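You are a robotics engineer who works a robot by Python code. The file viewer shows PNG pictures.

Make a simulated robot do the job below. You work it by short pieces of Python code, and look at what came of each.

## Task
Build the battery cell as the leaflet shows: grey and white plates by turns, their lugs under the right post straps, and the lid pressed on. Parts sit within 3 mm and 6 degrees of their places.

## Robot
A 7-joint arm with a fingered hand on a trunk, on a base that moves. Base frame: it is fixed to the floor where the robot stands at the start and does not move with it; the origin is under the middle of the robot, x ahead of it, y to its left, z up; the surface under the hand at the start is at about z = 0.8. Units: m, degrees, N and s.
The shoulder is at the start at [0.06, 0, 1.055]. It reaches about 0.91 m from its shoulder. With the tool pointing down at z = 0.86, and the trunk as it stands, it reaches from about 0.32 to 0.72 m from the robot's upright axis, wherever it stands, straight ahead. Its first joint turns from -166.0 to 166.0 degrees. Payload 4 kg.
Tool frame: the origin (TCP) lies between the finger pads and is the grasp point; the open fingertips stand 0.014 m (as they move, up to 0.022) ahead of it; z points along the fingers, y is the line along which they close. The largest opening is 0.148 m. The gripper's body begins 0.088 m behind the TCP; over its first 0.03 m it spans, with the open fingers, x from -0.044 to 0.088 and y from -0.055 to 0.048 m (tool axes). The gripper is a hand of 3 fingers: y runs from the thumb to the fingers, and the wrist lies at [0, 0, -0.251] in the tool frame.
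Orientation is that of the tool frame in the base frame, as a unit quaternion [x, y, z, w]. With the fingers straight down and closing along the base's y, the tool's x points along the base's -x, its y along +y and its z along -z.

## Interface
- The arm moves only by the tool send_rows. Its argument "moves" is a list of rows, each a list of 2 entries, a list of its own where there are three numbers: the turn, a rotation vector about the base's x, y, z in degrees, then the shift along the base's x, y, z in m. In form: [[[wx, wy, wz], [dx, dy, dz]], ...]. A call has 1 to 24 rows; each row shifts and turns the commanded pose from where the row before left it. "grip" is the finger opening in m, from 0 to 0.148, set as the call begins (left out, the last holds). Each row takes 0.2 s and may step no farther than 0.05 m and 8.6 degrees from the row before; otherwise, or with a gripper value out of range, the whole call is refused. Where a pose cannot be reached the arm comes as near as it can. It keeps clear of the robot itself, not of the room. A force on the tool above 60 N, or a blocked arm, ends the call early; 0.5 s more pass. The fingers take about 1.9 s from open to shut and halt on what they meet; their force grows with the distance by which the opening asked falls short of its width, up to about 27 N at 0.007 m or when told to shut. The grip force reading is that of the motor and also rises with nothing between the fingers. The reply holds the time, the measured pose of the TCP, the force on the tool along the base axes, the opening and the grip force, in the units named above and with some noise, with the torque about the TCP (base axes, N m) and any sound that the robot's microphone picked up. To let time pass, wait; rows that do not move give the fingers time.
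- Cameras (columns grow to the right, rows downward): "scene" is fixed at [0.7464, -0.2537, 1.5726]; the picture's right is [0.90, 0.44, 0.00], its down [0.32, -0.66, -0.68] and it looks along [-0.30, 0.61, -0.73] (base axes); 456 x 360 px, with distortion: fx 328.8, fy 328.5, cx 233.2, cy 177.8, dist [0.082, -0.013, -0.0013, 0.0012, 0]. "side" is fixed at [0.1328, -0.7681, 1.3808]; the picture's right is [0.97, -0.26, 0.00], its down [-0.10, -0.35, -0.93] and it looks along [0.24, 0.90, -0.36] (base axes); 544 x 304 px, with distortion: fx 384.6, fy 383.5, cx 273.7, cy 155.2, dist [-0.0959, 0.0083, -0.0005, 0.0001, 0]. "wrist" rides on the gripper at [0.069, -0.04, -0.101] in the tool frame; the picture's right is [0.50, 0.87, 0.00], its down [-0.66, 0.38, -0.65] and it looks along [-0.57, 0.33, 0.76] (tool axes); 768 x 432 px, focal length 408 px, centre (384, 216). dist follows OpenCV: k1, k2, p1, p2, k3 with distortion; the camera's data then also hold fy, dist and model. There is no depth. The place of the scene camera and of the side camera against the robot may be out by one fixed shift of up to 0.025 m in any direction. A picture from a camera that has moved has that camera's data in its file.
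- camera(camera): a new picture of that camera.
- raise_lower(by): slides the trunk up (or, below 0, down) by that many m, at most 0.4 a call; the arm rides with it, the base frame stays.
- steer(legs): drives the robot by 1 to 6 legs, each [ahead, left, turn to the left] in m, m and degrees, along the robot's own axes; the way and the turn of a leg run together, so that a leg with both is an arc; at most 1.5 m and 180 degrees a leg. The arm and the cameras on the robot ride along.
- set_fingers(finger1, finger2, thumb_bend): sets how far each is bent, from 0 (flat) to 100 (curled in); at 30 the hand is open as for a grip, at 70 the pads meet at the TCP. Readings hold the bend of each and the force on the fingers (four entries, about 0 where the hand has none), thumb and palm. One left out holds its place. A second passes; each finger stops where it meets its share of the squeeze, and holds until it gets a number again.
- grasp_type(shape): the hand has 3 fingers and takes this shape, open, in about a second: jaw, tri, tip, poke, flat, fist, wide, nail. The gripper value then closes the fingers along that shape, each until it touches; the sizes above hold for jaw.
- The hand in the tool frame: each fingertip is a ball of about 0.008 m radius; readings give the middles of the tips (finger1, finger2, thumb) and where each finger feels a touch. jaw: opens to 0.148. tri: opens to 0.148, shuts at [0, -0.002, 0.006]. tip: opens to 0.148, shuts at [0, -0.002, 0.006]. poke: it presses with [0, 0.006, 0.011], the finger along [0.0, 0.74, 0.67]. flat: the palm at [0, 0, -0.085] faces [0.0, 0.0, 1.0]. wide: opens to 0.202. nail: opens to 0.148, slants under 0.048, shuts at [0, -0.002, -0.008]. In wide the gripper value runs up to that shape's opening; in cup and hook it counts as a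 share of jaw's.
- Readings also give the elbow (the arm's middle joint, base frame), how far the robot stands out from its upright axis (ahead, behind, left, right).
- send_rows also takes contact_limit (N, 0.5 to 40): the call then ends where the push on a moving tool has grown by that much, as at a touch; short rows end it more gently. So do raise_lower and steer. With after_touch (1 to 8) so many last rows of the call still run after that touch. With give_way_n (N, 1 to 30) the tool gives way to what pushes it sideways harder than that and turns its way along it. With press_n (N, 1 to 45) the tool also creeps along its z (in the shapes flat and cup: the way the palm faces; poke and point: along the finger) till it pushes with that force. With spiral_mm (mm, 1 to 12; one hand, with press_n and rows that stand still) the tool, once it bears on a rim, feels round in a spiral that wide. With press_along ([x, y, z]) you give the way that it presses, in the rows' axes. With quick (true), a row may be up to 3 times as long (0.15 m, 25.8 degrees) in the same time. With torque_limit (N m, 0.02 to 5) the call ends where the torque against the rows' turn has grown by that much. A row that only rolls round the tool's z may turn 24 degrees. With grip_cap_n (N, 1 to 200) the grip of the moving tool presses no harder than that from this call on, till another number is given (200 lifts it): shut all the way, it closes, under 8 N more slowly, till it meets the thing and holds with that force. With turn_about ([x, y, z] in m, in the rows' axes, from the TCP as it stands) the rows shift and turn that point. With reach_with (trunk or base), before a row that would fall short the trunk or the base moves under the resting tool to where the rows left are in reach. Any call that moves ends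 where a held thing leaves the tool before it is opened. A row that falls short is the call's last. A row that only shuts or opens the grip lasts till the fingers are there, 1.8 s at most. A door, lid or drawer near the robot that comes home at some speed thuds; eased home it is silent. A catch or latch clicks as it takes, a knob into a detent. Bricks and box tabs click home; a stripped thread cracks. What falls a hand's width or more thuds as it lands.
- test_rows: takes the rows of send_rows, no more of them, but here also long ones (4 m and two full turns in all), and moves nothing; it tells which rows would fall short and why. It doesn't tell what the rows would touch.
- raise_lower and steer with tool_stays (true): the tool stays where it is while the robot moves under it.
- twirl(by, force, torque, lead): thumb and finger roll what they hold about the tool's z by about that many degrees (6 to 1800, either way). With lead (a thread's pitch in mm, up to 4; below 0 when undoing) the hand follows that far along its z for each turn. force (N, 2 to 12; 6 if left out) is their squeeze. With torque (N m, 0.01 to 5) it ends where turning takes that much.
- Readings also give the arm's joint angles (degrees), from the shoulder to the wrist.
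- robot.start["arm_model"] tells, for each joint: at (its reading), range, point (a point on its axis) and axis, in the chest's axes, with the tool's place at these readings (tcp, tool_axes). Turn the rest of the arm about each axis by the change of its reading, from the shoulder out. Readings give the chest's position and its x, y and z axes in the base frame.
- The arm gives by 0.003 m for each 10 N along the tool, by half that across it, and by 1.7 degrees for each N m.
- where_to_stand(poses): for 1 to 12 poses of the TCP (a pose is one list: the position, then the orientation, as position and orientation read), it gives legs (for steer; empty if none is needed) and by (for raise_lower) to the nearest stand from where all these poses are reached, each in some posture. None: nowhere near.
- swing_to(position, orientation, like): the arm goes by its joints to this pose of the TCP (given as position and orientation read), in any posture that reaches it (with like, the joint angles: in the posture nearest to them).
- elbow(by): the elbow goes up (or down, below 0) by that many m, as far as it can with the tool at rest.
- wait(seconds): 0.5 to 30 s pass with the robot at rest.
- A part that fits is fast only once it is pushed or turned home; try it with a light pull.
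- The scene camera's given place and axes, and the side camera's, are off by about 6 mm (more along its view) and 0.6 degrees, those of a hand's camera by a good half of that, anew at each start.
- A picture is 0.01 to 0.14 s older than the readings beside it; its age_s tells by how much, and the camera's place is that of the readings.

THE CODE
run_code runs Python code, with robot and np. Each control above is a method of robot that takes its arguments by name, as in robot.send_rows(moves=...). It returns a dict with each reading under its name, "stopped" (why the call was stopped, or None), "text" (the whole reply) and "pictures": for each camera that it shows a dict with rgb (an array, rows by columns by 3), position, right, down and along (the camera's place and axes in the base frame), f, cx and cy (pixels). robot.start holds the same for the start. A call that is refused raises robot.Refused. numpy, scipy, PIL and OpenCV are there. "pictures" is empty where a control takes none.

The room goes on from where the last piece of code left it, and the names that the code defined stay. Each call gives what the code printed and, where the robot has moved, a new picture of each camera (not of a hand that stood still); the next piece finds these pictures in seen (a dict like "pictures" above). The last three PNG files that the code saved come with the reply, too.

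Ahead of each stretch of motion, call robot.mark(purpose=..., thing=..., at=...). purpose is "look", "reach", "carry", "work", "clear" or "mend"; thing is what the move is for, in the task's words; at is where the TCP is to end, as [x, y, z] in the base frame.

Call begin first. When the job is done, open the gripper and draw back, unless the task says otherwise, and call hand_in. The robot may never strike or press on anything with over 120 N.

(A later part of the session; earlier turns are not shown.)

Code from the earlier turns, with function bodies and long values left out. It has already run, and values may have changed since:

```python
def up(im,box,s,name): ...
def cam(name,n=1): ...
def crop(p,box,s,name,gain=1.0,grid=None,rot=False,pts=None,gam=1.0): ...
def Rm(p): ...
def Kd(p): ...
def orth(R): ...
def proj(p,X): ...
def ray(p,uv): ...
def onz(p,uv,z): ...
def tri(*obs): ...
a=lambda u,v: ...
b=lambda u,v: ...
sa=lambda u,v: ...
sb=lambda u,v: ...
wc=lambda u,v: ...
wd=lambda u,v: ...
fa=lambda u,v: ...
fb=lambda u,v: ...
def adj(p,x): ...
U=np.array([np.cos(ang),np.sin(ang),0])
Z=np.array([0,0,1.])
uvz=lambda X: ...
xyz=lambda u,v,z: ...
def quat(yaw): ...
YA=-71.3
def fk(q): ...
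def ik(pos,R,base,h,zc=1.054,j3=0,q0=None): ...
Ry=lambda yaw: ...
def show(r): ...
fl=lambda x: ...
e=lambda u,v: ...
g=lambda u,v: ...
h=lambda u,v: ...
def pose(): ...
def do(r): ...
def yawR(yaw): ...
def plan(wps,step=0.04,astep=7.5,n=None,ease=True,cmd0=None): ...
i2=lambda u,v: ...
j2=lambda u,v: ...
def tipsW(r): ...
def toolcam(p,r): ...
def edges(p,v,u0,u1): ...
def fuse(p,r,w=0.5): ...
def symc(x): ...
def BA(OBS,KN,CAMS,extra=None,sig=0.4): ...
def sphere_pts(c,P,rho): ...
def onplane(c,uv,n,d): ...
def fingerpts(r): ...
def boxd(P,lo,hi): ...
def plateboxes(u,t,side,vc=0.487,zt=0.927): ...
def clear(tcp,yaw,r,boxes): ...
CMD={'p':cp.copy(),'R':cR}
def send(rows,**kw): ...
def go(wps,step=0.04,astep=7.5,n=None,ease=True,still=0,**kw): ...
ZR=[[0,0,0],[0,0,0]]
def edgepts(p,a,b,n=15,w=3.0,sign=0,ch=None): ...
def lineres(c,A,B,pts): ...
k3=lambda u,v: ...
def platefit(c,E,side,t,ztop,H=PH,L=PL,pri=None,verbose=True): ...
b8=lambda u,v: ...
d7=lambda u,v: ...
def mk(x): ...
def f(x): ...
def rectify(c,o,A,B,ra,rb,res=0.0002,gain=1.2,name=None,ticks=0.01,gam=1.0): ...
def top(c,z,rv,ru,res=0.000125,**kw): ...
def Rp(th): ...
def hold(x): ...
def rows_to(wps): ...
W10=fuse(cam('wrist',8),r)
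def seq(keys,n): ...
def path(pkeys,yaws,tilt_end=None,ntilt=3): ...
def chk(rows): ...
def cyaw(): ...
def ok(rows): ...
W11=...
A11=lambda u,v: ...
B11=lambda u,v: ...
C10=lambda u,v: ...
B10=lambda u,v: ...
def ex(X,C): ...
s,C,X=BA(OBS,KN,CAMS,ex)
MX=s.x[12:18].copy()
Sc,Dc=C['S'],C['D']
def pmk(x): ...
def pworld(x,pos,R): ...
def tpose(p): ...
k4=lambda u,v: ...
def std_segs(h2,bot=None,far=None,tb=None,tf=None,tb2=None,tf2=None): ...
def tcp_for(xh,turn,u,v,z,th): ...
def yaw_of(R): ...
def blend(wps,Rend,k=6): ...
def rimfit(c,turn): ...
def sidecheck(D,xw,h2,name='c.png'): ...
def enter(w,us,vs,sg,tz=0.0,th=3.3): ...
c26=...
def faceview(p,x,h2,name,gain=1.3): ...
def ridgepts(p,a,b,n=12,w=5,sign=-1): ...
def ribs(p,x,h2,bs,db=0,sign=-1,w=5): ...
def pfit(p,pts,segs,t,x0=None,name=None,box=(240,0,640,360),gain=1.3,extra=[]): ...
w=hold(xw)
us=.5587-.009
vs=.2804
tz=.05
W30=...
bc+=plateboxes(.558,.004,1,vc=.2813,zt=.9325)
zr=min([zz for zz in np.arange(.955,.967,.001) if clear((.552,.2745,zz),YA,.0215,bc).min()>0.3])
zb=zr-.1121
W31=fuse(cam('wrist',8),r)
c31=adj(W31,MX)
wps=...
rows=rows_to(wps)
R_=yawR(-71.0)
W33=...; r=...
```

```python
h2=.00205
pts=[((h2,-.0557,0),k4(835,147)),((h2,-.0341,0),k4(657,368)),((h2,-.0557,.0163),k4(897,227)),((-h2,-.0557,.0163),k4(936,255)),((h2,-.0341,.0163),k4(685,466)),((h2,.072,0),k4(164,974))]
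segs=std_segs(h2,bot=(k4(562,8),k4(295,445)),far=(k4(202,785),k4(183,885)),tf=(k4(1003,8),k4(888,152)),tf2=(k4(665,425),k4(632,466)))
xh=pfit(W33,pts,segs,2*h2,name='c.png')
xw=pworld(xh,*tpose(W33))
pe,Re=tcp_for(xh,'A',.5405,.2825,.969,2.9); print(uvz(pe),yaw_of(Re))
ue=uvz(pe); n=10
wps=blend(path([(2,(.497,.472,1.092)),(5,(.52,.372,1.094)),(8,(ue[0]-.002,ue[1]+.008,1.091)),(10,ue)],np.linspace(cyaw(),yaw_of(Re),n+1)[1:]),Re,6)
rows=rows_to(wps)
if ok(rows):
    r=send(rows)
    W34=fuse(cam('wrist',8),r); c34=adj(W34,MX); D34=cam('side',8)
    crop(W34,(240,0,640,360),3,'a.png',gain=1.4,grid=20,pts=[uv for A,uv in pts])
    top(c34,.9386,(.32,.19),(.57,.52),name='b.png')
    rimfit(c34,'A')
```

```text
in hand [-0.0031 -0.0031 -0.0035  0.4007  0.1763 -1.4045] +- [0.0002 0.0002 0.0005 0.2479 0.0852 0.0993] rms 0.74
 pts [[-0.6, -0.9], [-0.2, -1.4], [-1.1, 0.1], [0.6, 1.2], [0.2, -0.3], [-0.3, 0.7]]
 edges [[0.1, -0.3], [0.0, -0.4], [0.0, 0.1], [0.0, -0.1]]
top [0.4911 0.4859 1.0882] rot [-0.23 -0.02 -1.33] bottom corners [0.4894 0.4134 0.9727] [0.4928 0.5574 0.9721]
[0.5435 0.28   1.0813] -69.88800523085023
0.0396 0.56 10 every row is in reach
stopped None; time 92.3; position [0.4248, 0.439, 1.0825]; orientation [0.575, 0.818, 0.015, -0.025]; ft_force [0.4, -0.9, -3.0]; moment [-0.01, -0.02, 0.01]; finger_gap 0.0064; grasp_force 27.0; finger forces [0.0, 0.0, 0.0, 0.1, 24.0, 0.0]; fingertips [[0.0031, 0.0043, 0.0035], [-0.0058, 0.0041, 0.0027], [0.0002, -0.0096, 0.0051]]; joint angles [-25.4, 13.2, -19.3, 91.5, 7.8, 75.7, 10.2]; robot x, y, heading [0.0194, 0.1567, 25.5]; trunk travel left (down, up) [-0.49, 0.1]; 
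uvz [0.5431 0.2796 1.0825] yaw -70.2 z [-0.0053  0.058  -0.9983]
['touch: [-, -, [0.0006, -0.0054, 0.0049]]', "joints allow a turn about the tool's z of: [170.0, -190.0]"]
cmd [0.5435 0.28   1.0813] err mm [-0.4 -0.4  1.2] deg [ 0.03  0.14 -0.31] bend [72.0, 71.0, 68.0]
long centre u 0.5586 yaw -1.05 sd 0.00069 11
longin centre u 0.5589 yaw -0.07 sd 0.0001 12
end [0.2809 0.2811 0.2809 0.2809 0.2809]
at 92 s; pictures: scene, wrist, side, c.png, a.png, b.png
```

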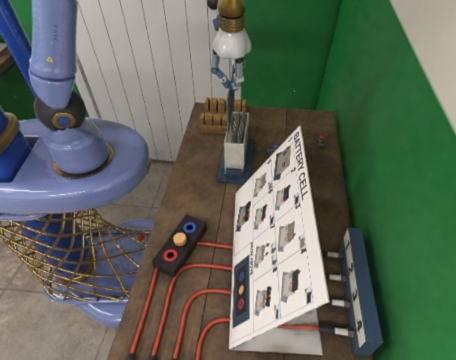

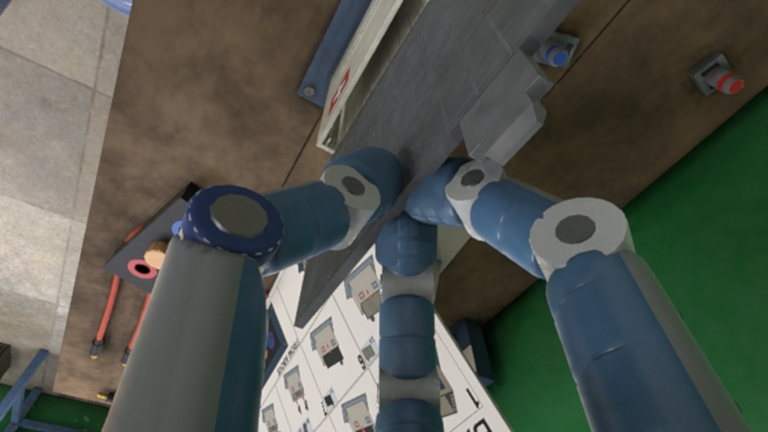

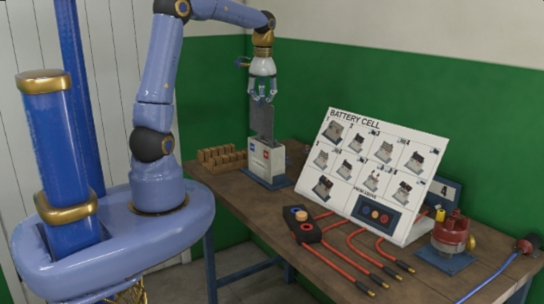

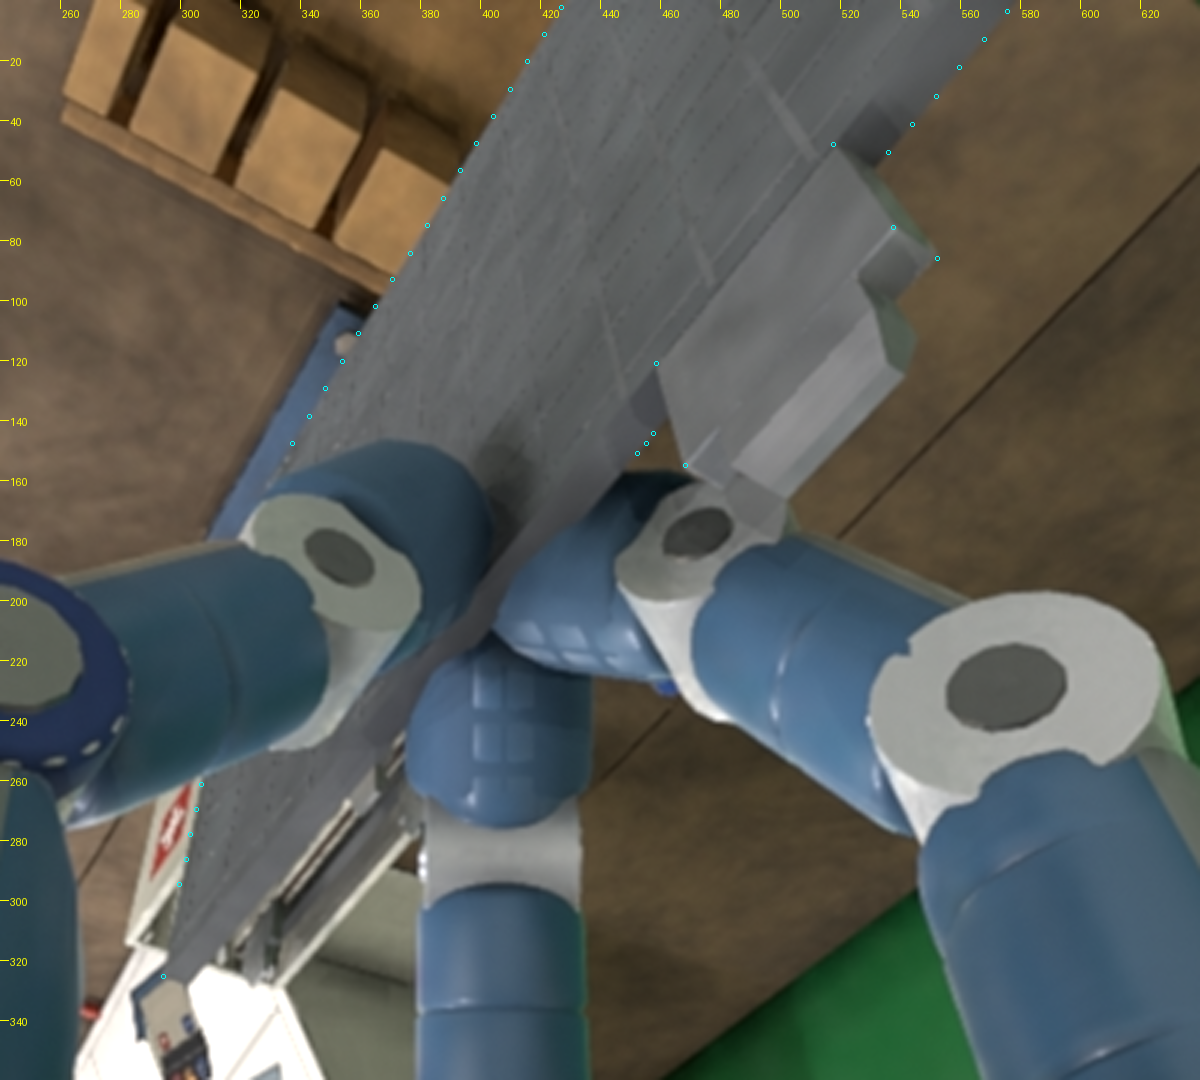

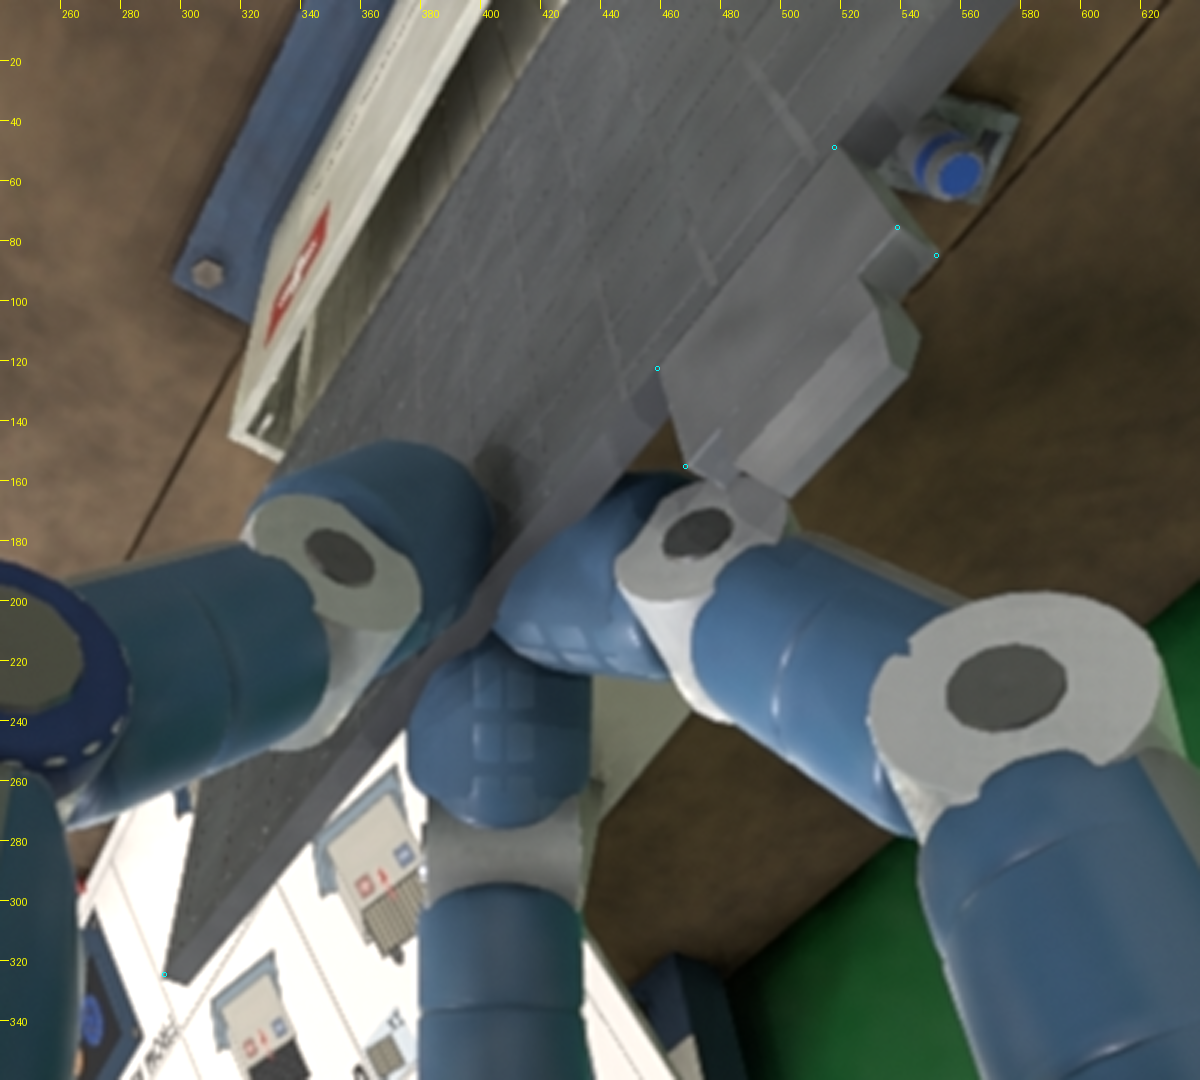

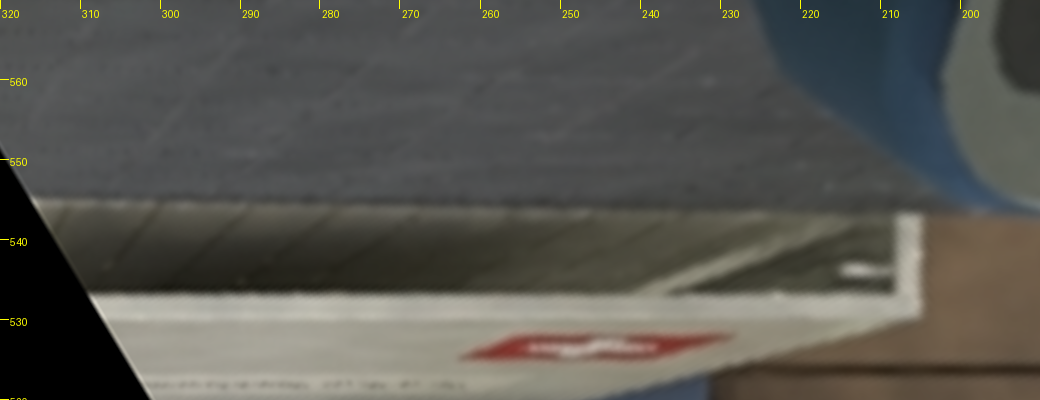

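```python
pts=[((h2,-.0557,0),k4(837,146)),((h2,-.0341,0),k4(659,368)),((h2,-.0557,.0163),k4(900,225)),((-h2,-.0557,.0163),k4(940,254)),((h2,-.0341,.0163),k4(687,465)),((h2,.072,0),k4(163,977)),((-h2,.072,0),k4(187,987))]
segs=std_segs(h2,bot=(k4(562,8),k4(295,445)),far=(k4(195,825),k4(167,960)),tf=(k4(1008,8),k4(952,78)),tf2=(k4(395,735),k4(200,972)))
xh=pfit(W34,pts,segs,2*h2,name='a.png',x0=xh)
xw=pworld(xh,*tpose(W34)); sidecheck(D34,xw,h2)
```

```text
in hand [-0.0029 -0.0032 -0.0036  0.3603  0.2375 -1.5654] +- [0.0002 0.0002 0.0004 0.2218 0.0749 0.104 ] rms 0.77
 pts [[-0.1, -0.9], [-0.2, -1.8], [-0.8, 0.5], [0.5, 1.3], [0.3, -0.2], [-0.4, -0.7], [1.0, -0.9]]
 edges [[-0.1, -0.2], [0.1, 0.2], [0.0, -0.2], [0.4, 0.1]]
top [0.5406 0.2765 1.0852] rot [ 3.01  0.05 -0.47] bottom corners [0.5399 0.2107 0.9657] [0.5411 0.3545 0.9733]
at 92 s; pictures: a.png, c.png
```

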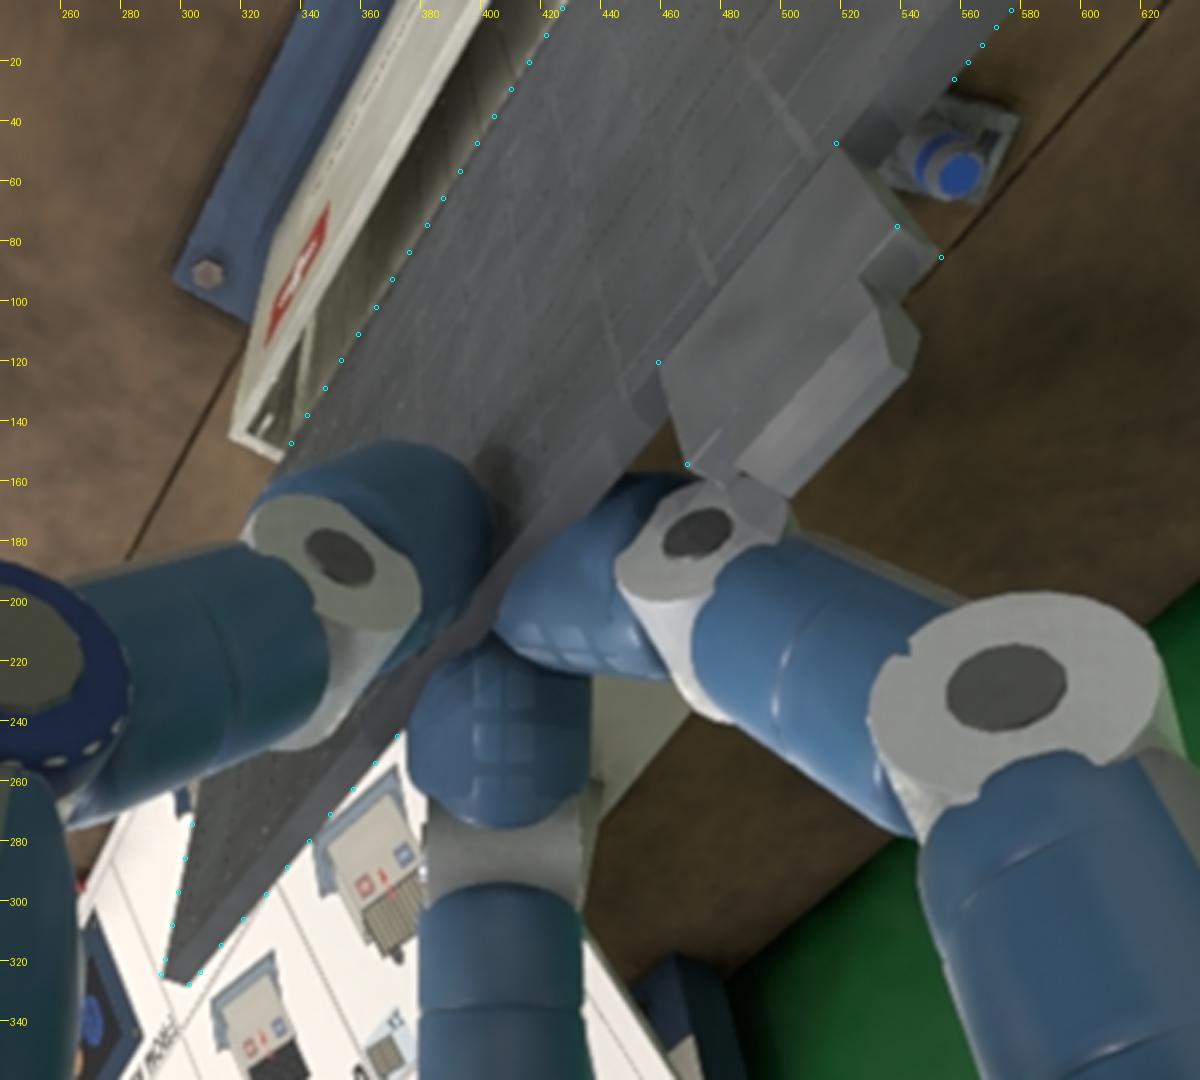

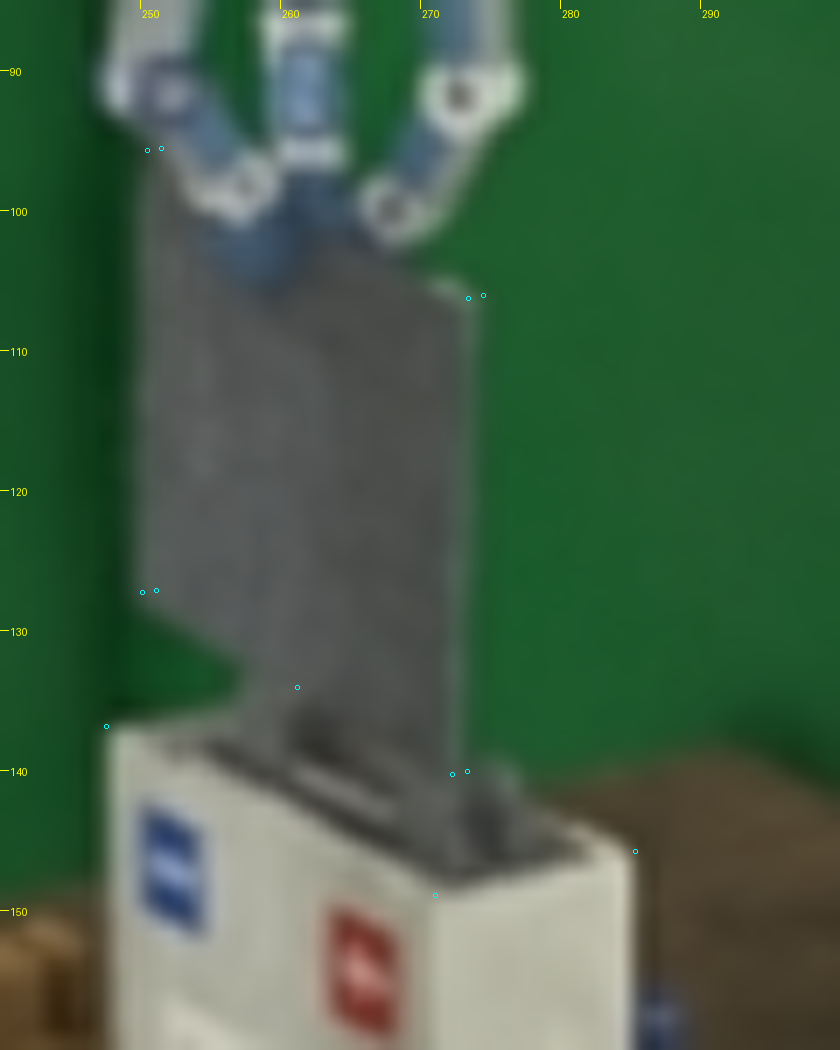

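```python
w=hold(xw); us=.5587-.018; vs=.2809; tz=-.1
r=send(rows_to(enter(w,us,vs,1,tz)),contact_limit=3)
W35=fuse(cam('wrist',8),r); c35=adj(W35,MX); S35=cam('scene',8)
crop(W35,(240,0,640,360),3,'a.png',gain=1.3,grid=20,pts=[uv for A,uv in pts])
crop(S35,(205,50,285,160),10,'b.png',gain=1.3,grid=10)
```

```text
stopped None; time 94.9; position [0.4231, 0.4409, 1.0383]; orientation [0.571, 0.821, 0.007, -0.011]; ft_force [-1.1, -0.5, -2.1]; moment [0.04, -0.01, 0.0]; finger_gap 0.0064; grasp_force 27.5; finger forces [0.0, 0.0, 0.1, 0.0, 23.8, 0.0]; fingertips [[0.0031, 0.0043, 0.0035], [-0.0058, 0.0041, 0.0027], [0.0002, -0.0096, 0.0051]]; joint angles [-26.2, 15.1, -18.6, 96.8, 6.6, 68.7, 10.8]; robot x, y, heading [0.0194, 0.1567, 25.5]; trunk travel left (down, up) [-0.49, 0.1]; 
uvz [0.5421 0.282  1.0383] yaw -69.64 z [-0.0018  0.026  -0.9997]
['touch: [-, -, [0.0002, -0.0056, 0.0047]]', "joints allow a turn about the tool's z of: [210.0, -190.0]"]
cmd [0.5436 0.2821 1.0368] err mm [-1.5 -0.1  1.5] deg [ 0.11 -0.04 -0.11] bend [72.0, 71.0, 68.0]
at 95 s; pictures: scene, wrist, side, a.png, b.png
```

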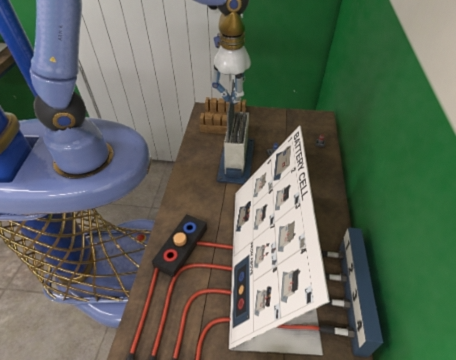

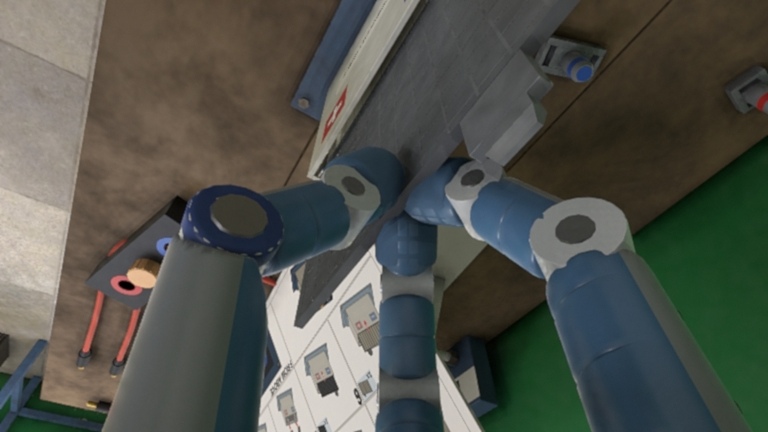

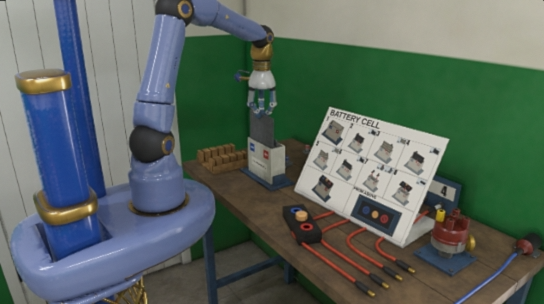

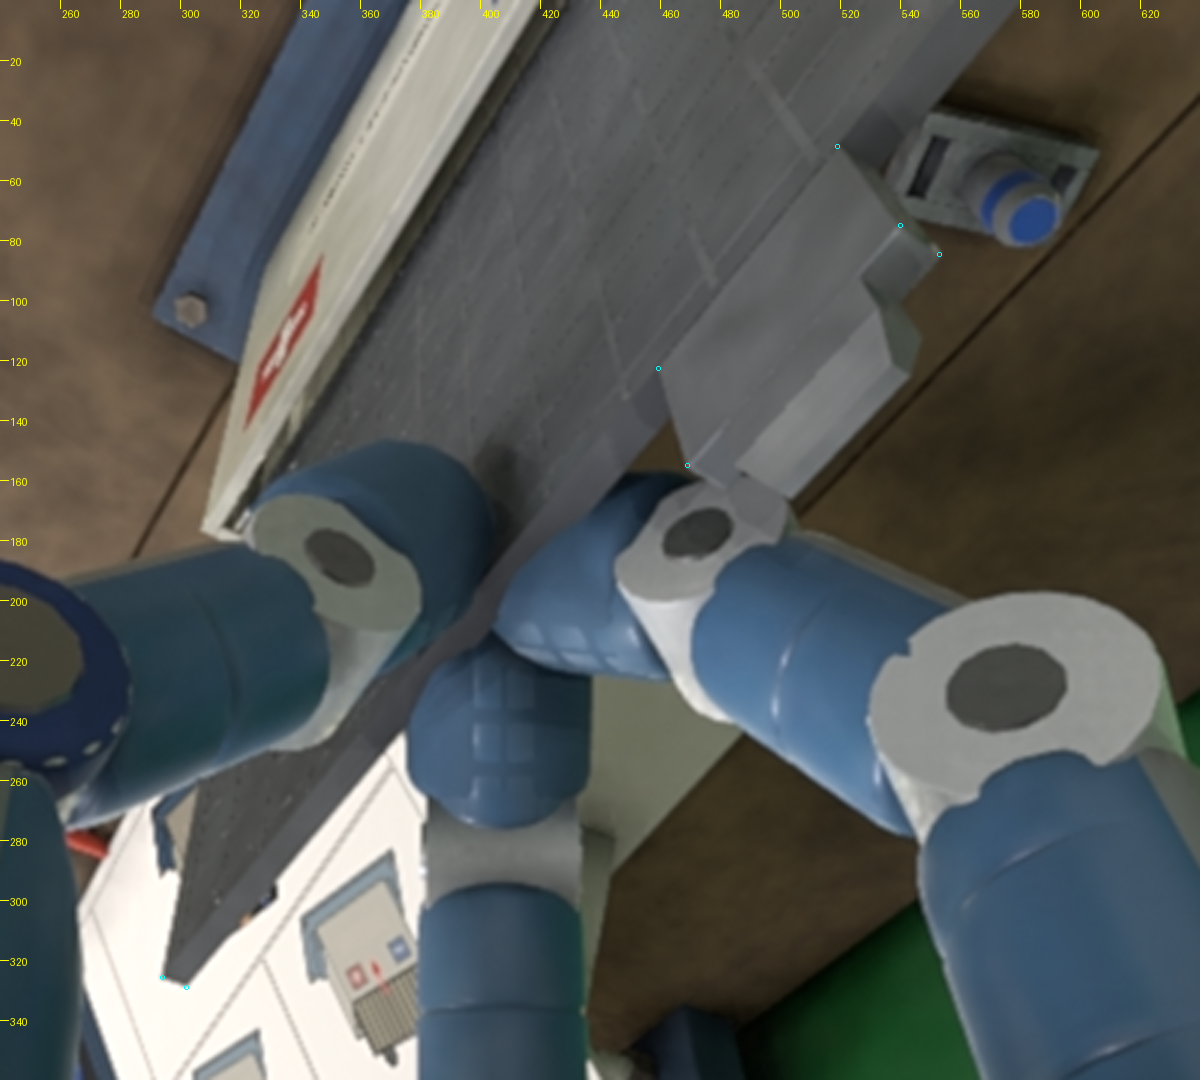

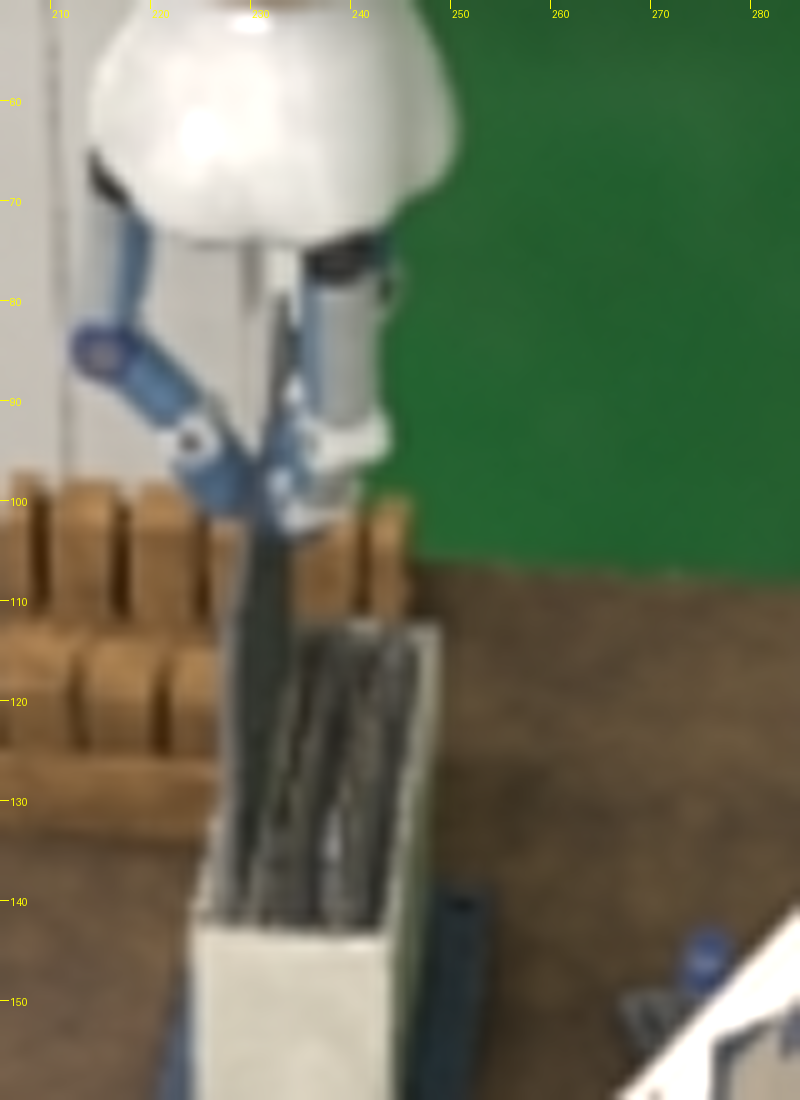

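```python
bc+=plateboxes(.549,.005,-1,vc=.2813,zt=.9325)
zr=min([zz for zz in np.arange(.955,.967,.001) if clear((.5436,.284,zz),YA,.0215,bc).min()>0.3]); print(zr)
zb=zr-.1121
wps=[w(us,vs,.918,.3,0,tz),w(us,vs,.905,0,0,tz),w(us,vs,.885,0,0,tz),w(us,vs,.866,0,0,tz),w(us,vs,zb+.008,0,0,tz),w(us,vs,zb,0,0,tz)]
print(uvz(wps[-1][0]))
r=send(rows_to(wps),contact_limit=4)
if not r['stopped']:
    robot.mark(purpose='clear',thing='grey plate',at=fl(CMD['p']))
    r=send([ZR],grip=0.028)
W36=fuse(cam('wrist',8),r); c36=adj(W36,MX)
top(c36,.932,(.37,.19),(.60,.515),name='b.png',gain=1.3)
crop(W30,(525,10,625,80),12,'a.png',gain=1.6,grid=10)
crop(W34,(680,40,760,110),14,'c.png',gain=1.6,grid=10)
```

```text
0.955
[0.5436 0.2842 0.9547]
stopped None; time 98.5; position [0.4228, 0.4438, 0.9559]; orientation [0.571, 0.821, 0.004, -0.005]; ft_force [0.1, 0.5, -2.2]; moment [-0.04, -0.01, 0.0]; finger_gap 0.0065; grasp_force 27.3; finger forces [0.1, 0.0, 0.1, 0.0, 23.8, 0.0]; fingertips [[0.0031, 0.0043, 0.0035], [-0.0058, 0.0041, 0.0027], [0.0002, -0.0096, 0.0051]]; joint angles [-28.1, 20.8, -20.3, 104.7, 9.3, 55.9, 8.8]; robot x, y, heading [0.0194, 0.1567, 25.5]; trunk travel left (down, up) [-0.49, 0.1]; 
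uvz [0.5428 0.2848 0.9559] yaw -69.64 z [ 0.0005  0.0128 -0.9999]
['touch: [-, -, [0.0003, -0.0046, 0.0059]]', "joints allow a turn about the tool's z of: [210.0, -240.0]"]
cmd [0.5436 0.2842 0.9547] err mm [-0.9  0.6  1.2] deg [ 0.45 -0.18 -0.11] bend [72.0, 71.0, 68.0]
stopped None; time 99.7; position [0.4231, 0.4422, 0.9555]; orientation [0.571, 0.821, 0.004, -0.005]; ft_force [0.1, -0.2, 0.3]; moment [0.04, 0.01, 0.03]; finger_gap 0.0276; grasp_force 0.0; finger forces [0.0, 0.0, 0.1, 0.0, 0.0, 0.0]; fingertips [[0.0182, 0.0109, 0.0048], [-0.0178, 0.0099, 0.0061], [0.0002, -0.0219, 0.0066]]; joint angles [-28.1, 20.7, -20.3, 104.8, 9.3, 55.9, 8.8]; robot x, y, heading [0.0194, 0.1567, 25.5]; trunk travel left (down, up) [-0.49, 0.1]; 
uvz [0.5425 0.2832 0.9555] yaw -69.64 z [ 0.0005  0.0128 -0.9999]
['mean force: [0.12, 0.06, -1.1]', "joints allow a turn about the tool's z of: [210.0, -240.0]"]
cmd [0.5436 0.2842 0.9547] err mm [-1.1 -1.   0.8] deg [ 0.45 -0.18 -0.11] bend [63.0, 63.0, 63.0]
at 100 s; pictures: scene, wrist, side, b.png, a.png, c.png
```

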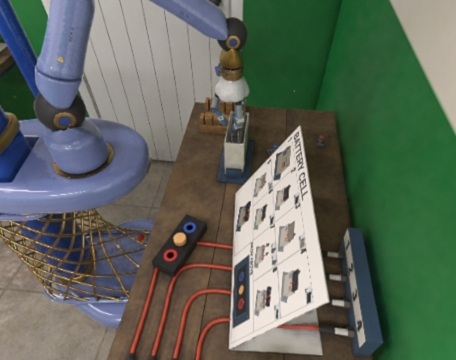

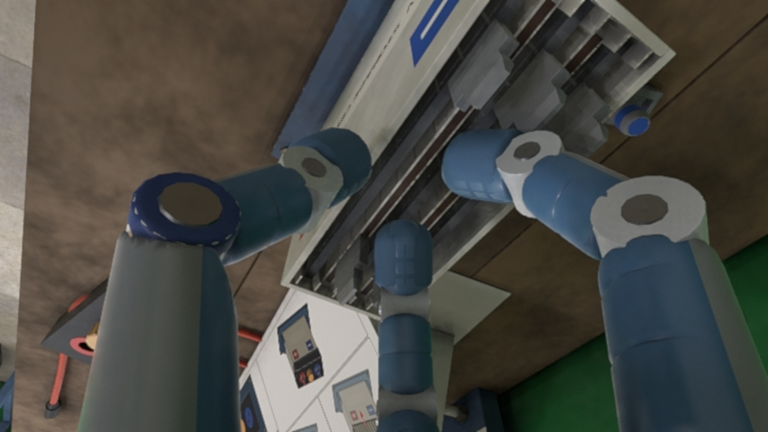

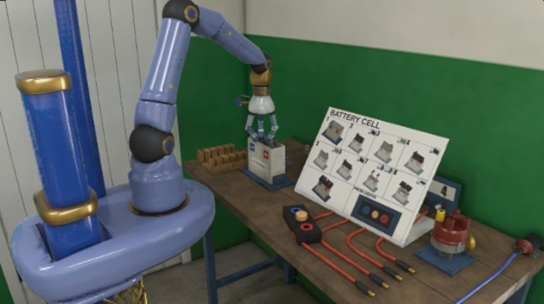

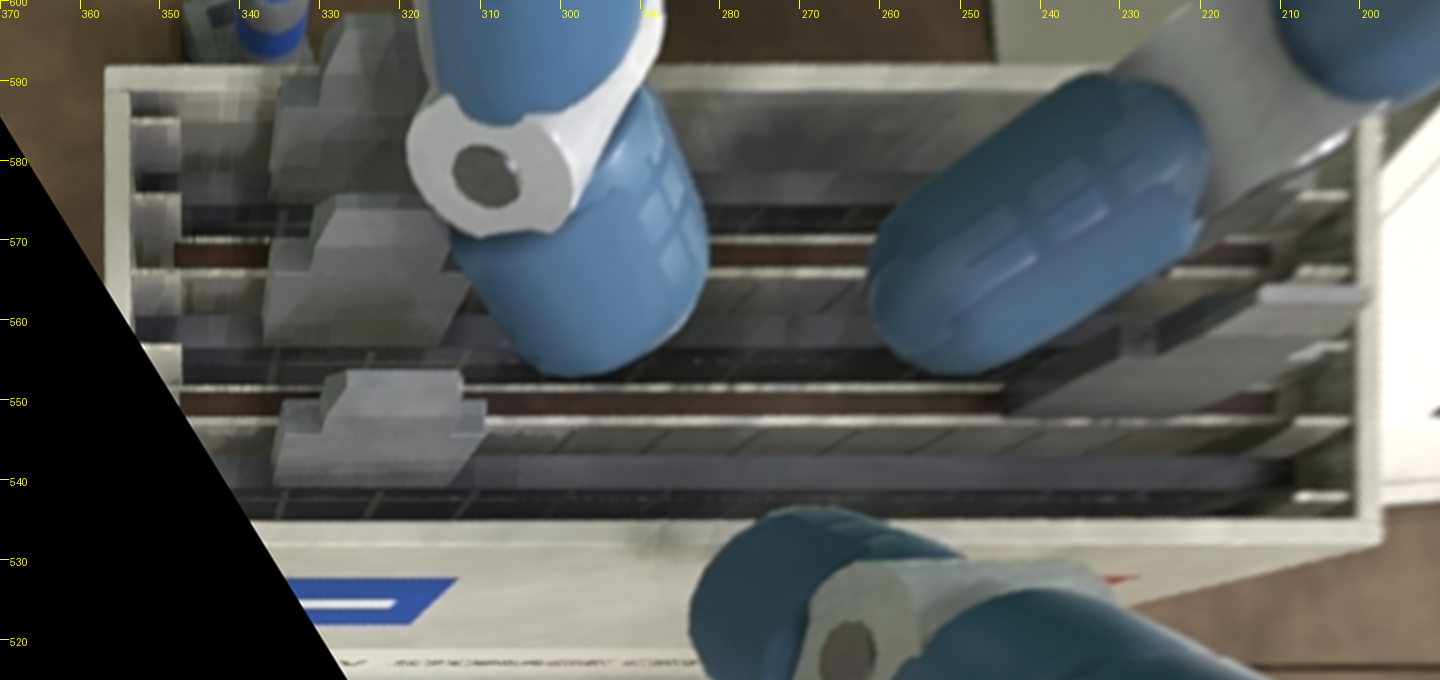

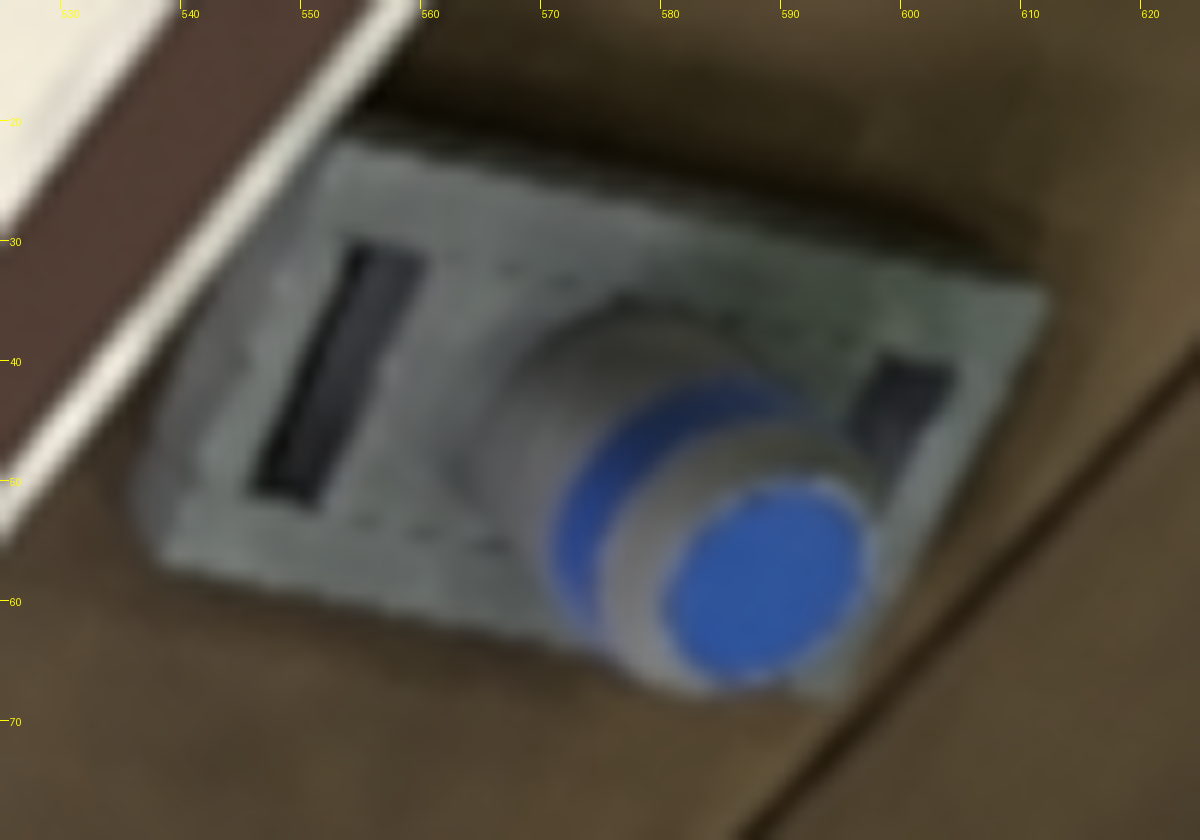

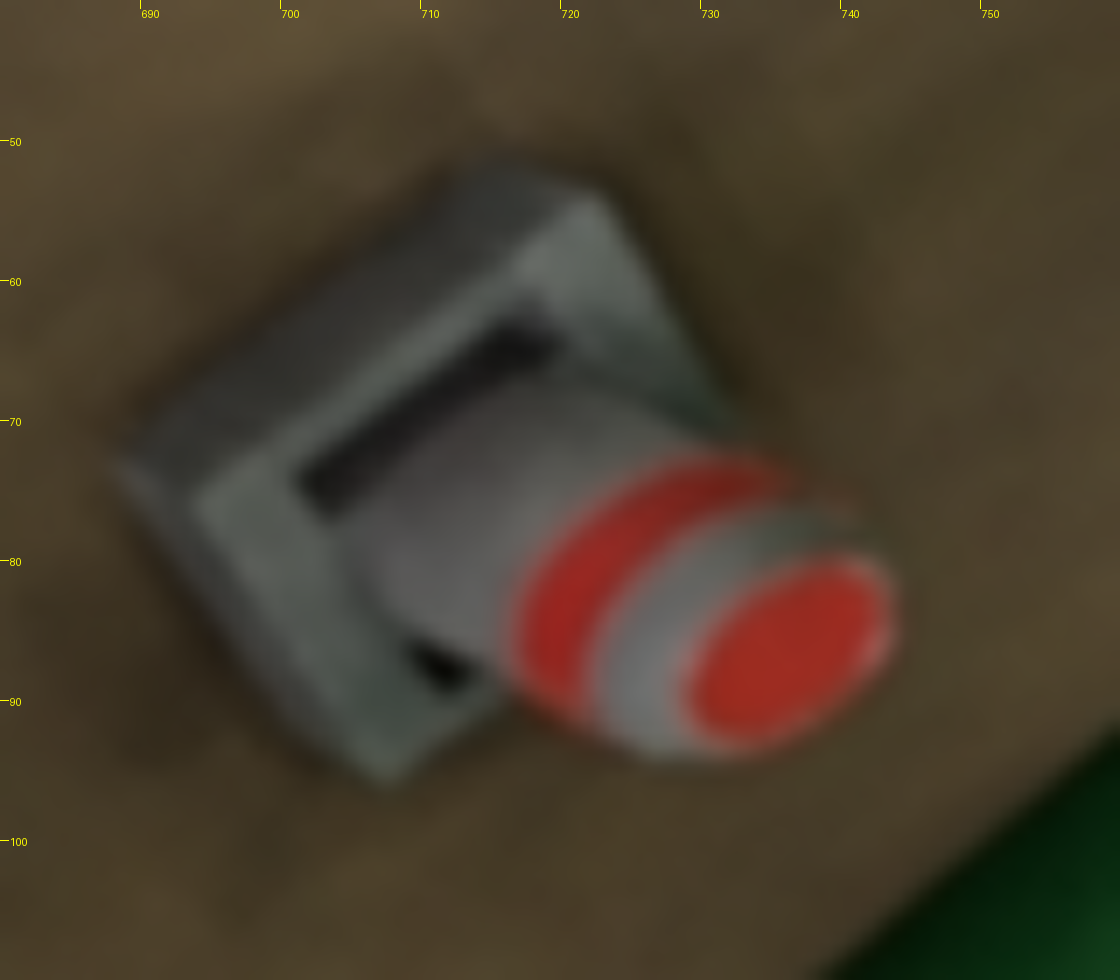

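```python
c30=adj(W30,MX); c10=adj(W10,MX); c11=adj(W11,MX); c1=C['W1']; c0=C['W0']
q30=lambda u,v:(525+u/12,10+v/12); q34=lambda u,v:(680+u/14,40+v/14)
for nm,o in dict(bFL=((c30,q30(338,140)),(c10,B10(1073,497))),bBL=((c30,q30(1050,290)),(c10,B10(200,343)),(c11,A11(1281,516))),bBR=((c30,q30(838,702)),(c11,A11(1230,588))),
   btop=((c30,q30(765,582)),(c10,B10(401,313)),(c11,A11(1181,654)),(c1,h(383,155))),
   rtop=((c34,q34(788,653)),(c1,h(204,913)),(c0,wd(497,1037)),(Sc,a(1056,565))),
   rFR=((c34,q34(192,508)),(c1,h(238,676))),rFL=((c34,q34(600,190)),(c1,h(366,748))),rBR=((c34,q34(388,788)),(c1,h(108,760))),rFRb=((c34,q34(110,462)),(c1,h(238,622)))).items():
    Xq,res=tri(*o); print(nm,uvz(Xq),res)
top(c30,.8085,(.37,.29),(.72,.64),name='a.png',gain=1.6,res=.0001)
top(c34,.8085,(.43,.35),(.87,.79),name='b.png',gain=1.6,res=.0001)
rectify(c26,xyz(0,.3286,0),U,Z,(.64,.72),(.86,.79),res=.0001,name='c.png',gain=1.6);
```

```text
bFL [0.6546 0.3323 0.8157] [array([-0.1, -0. ]), array([-0.1,  0. ])]
bBL [0.7001 0.349  0.8135] [array([ 0. , -0.6]), array([ 0.8, -0.7]), array([0.6, 0.4])]
bBR [0.7107 0.3238 0.8116] [array([-0.4, -0. ]), array([0.3, 0.1])]
btop [0.6827 0.3285 0.8403] [array([-0.3, -1. ]), array([ 0.6, -1.9]), array([0.5, 0.5]), array([0.2, 0.4])]
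rtop [0.8337 0.39   0.841 ] [array([-1.,  0.]), array([-0.1,  0.2]), array([ 0.3, -0.1]), array([ 0.2, -0.1])]
rFR [0.8161 0.3803 0.8133] [array([-0.3, -1.3]), array([-0.7,  0.4])]
rFL [0.8231 0.4068 0.8102] [array([-0.2, -1. ]), array([-0.5,  0.3])]
rBR [0.847  0.3754 0.8123] [array([-0.3, -0.8]), array([-0.5,  0.3])]
rFRb [0.8197 0.3806 0.8005] [array([-0.2, -1. ]), array([-0.5,  0.3])]
at 100 s; pictures: a.png, b.png, c.png
```

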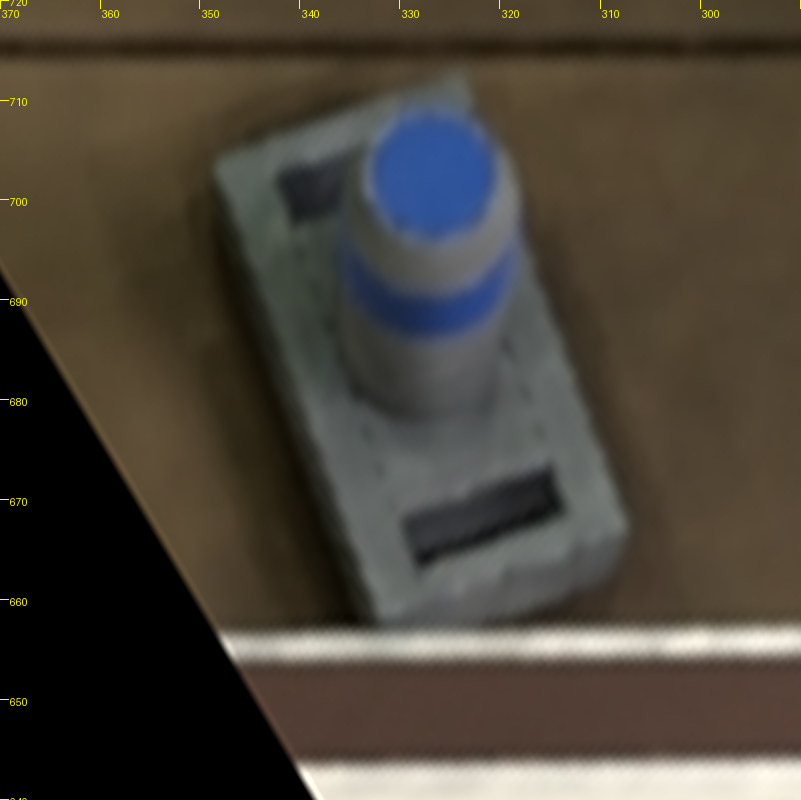

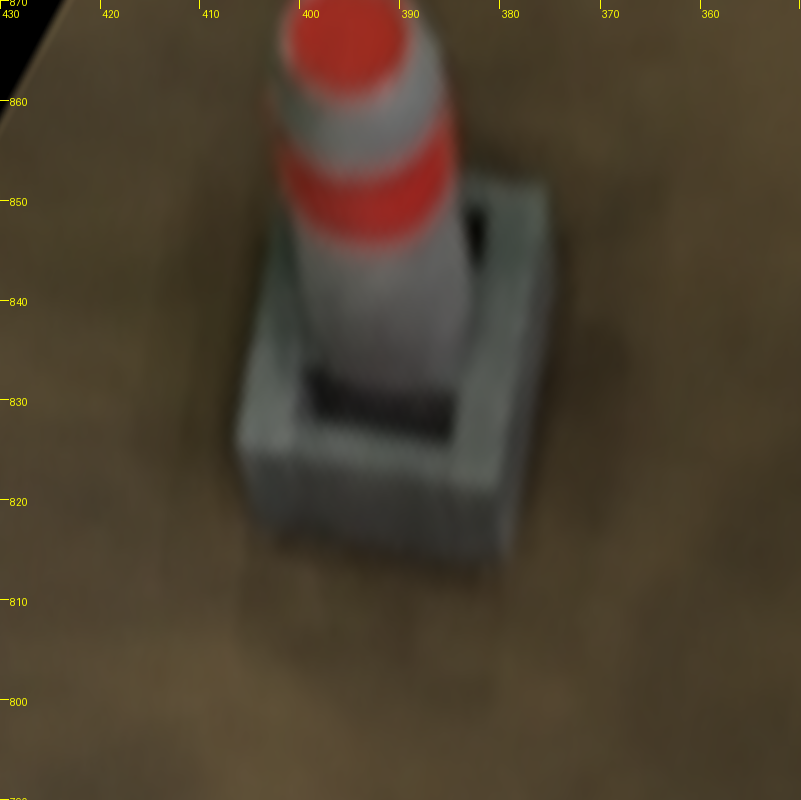

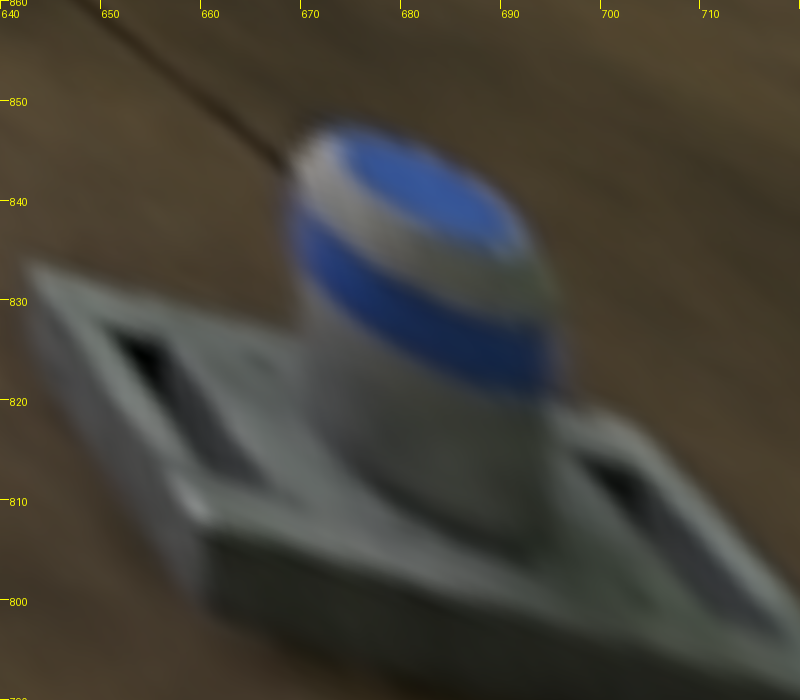

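```python
robot.mark(purpose='reach',thing='blue post strap',at=fl(xyz(.6827,.3285,.832)))
YS=-101.3; yb=YS+18.5
wps=path([(2,(.545,.285,.988)),(4,(.60,.305,.997)),(6,(.665,.324,.975)),(8,(.682,.3283,.915)),(10,(.6827,.3285,.872)),(11,(.6827,.3285,.866))],np.r_[cyaw(),np.linspace(cyaw(),yb,7)[1:],np.full(4,yb)],ntilt=3)
rows=rows_to(wps)
if ok(rows):
    r=send(rows,grip=0.036)
    W37=fuse(cam('wrist',8),r); c37=adj(W37,MX)
    top(c37,.812,(.37,.29),(.72,.64),name='a.png',gain=1.6,res=.0001)
    crop(W37,(300,40,520,260),5,'b.png',gain=1.6,grid=10)
```

```text
0.0388 2.21 11 every row is in reach
stopped None; time 102.3; position [0.5406, 0.5305, 0.867]; orientation [0.663, 0.748, -0.002, 0.001]; ft_force [0.9, -0.3, -0.5]; moment [-0.01, -0.01, 0.01]; finger_gap 0.0358; grasp_force 0.1; finger forces [0.0, 0.1, 0.1, 0.0, 0.0, 0.0]; fingertips [[0.0224, 0.013, 0.0057], [-0.0218, 0.0139, 0.0052], [0.0, -0.0267, 0.0054]]; joint angles [-21.6, 51.5, -18.1, 68.6, 15.7, 62.4, 21.0]; robot x, y, heading [0.0194, 0.1567, 25.5]; trunk travel left (down, up) [-0.49, 0.1]; 
uvz [0.6821 0.3292 0.867 ] yaw -83.11 z [-0.0025 -0.0037 -1.    ]
["joints allow a turn about the tool's z of: [170.0, -220.0]"]
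cmd [0.6827 0.3285 0.866 ] err mm [-0.6  0.7  1. ] deg [-0.21  0.14 -0.31] bend [61.0, 60.0, 60.0]
at 102 s; pictures: scene, wrist, side, a.png, b.png
```

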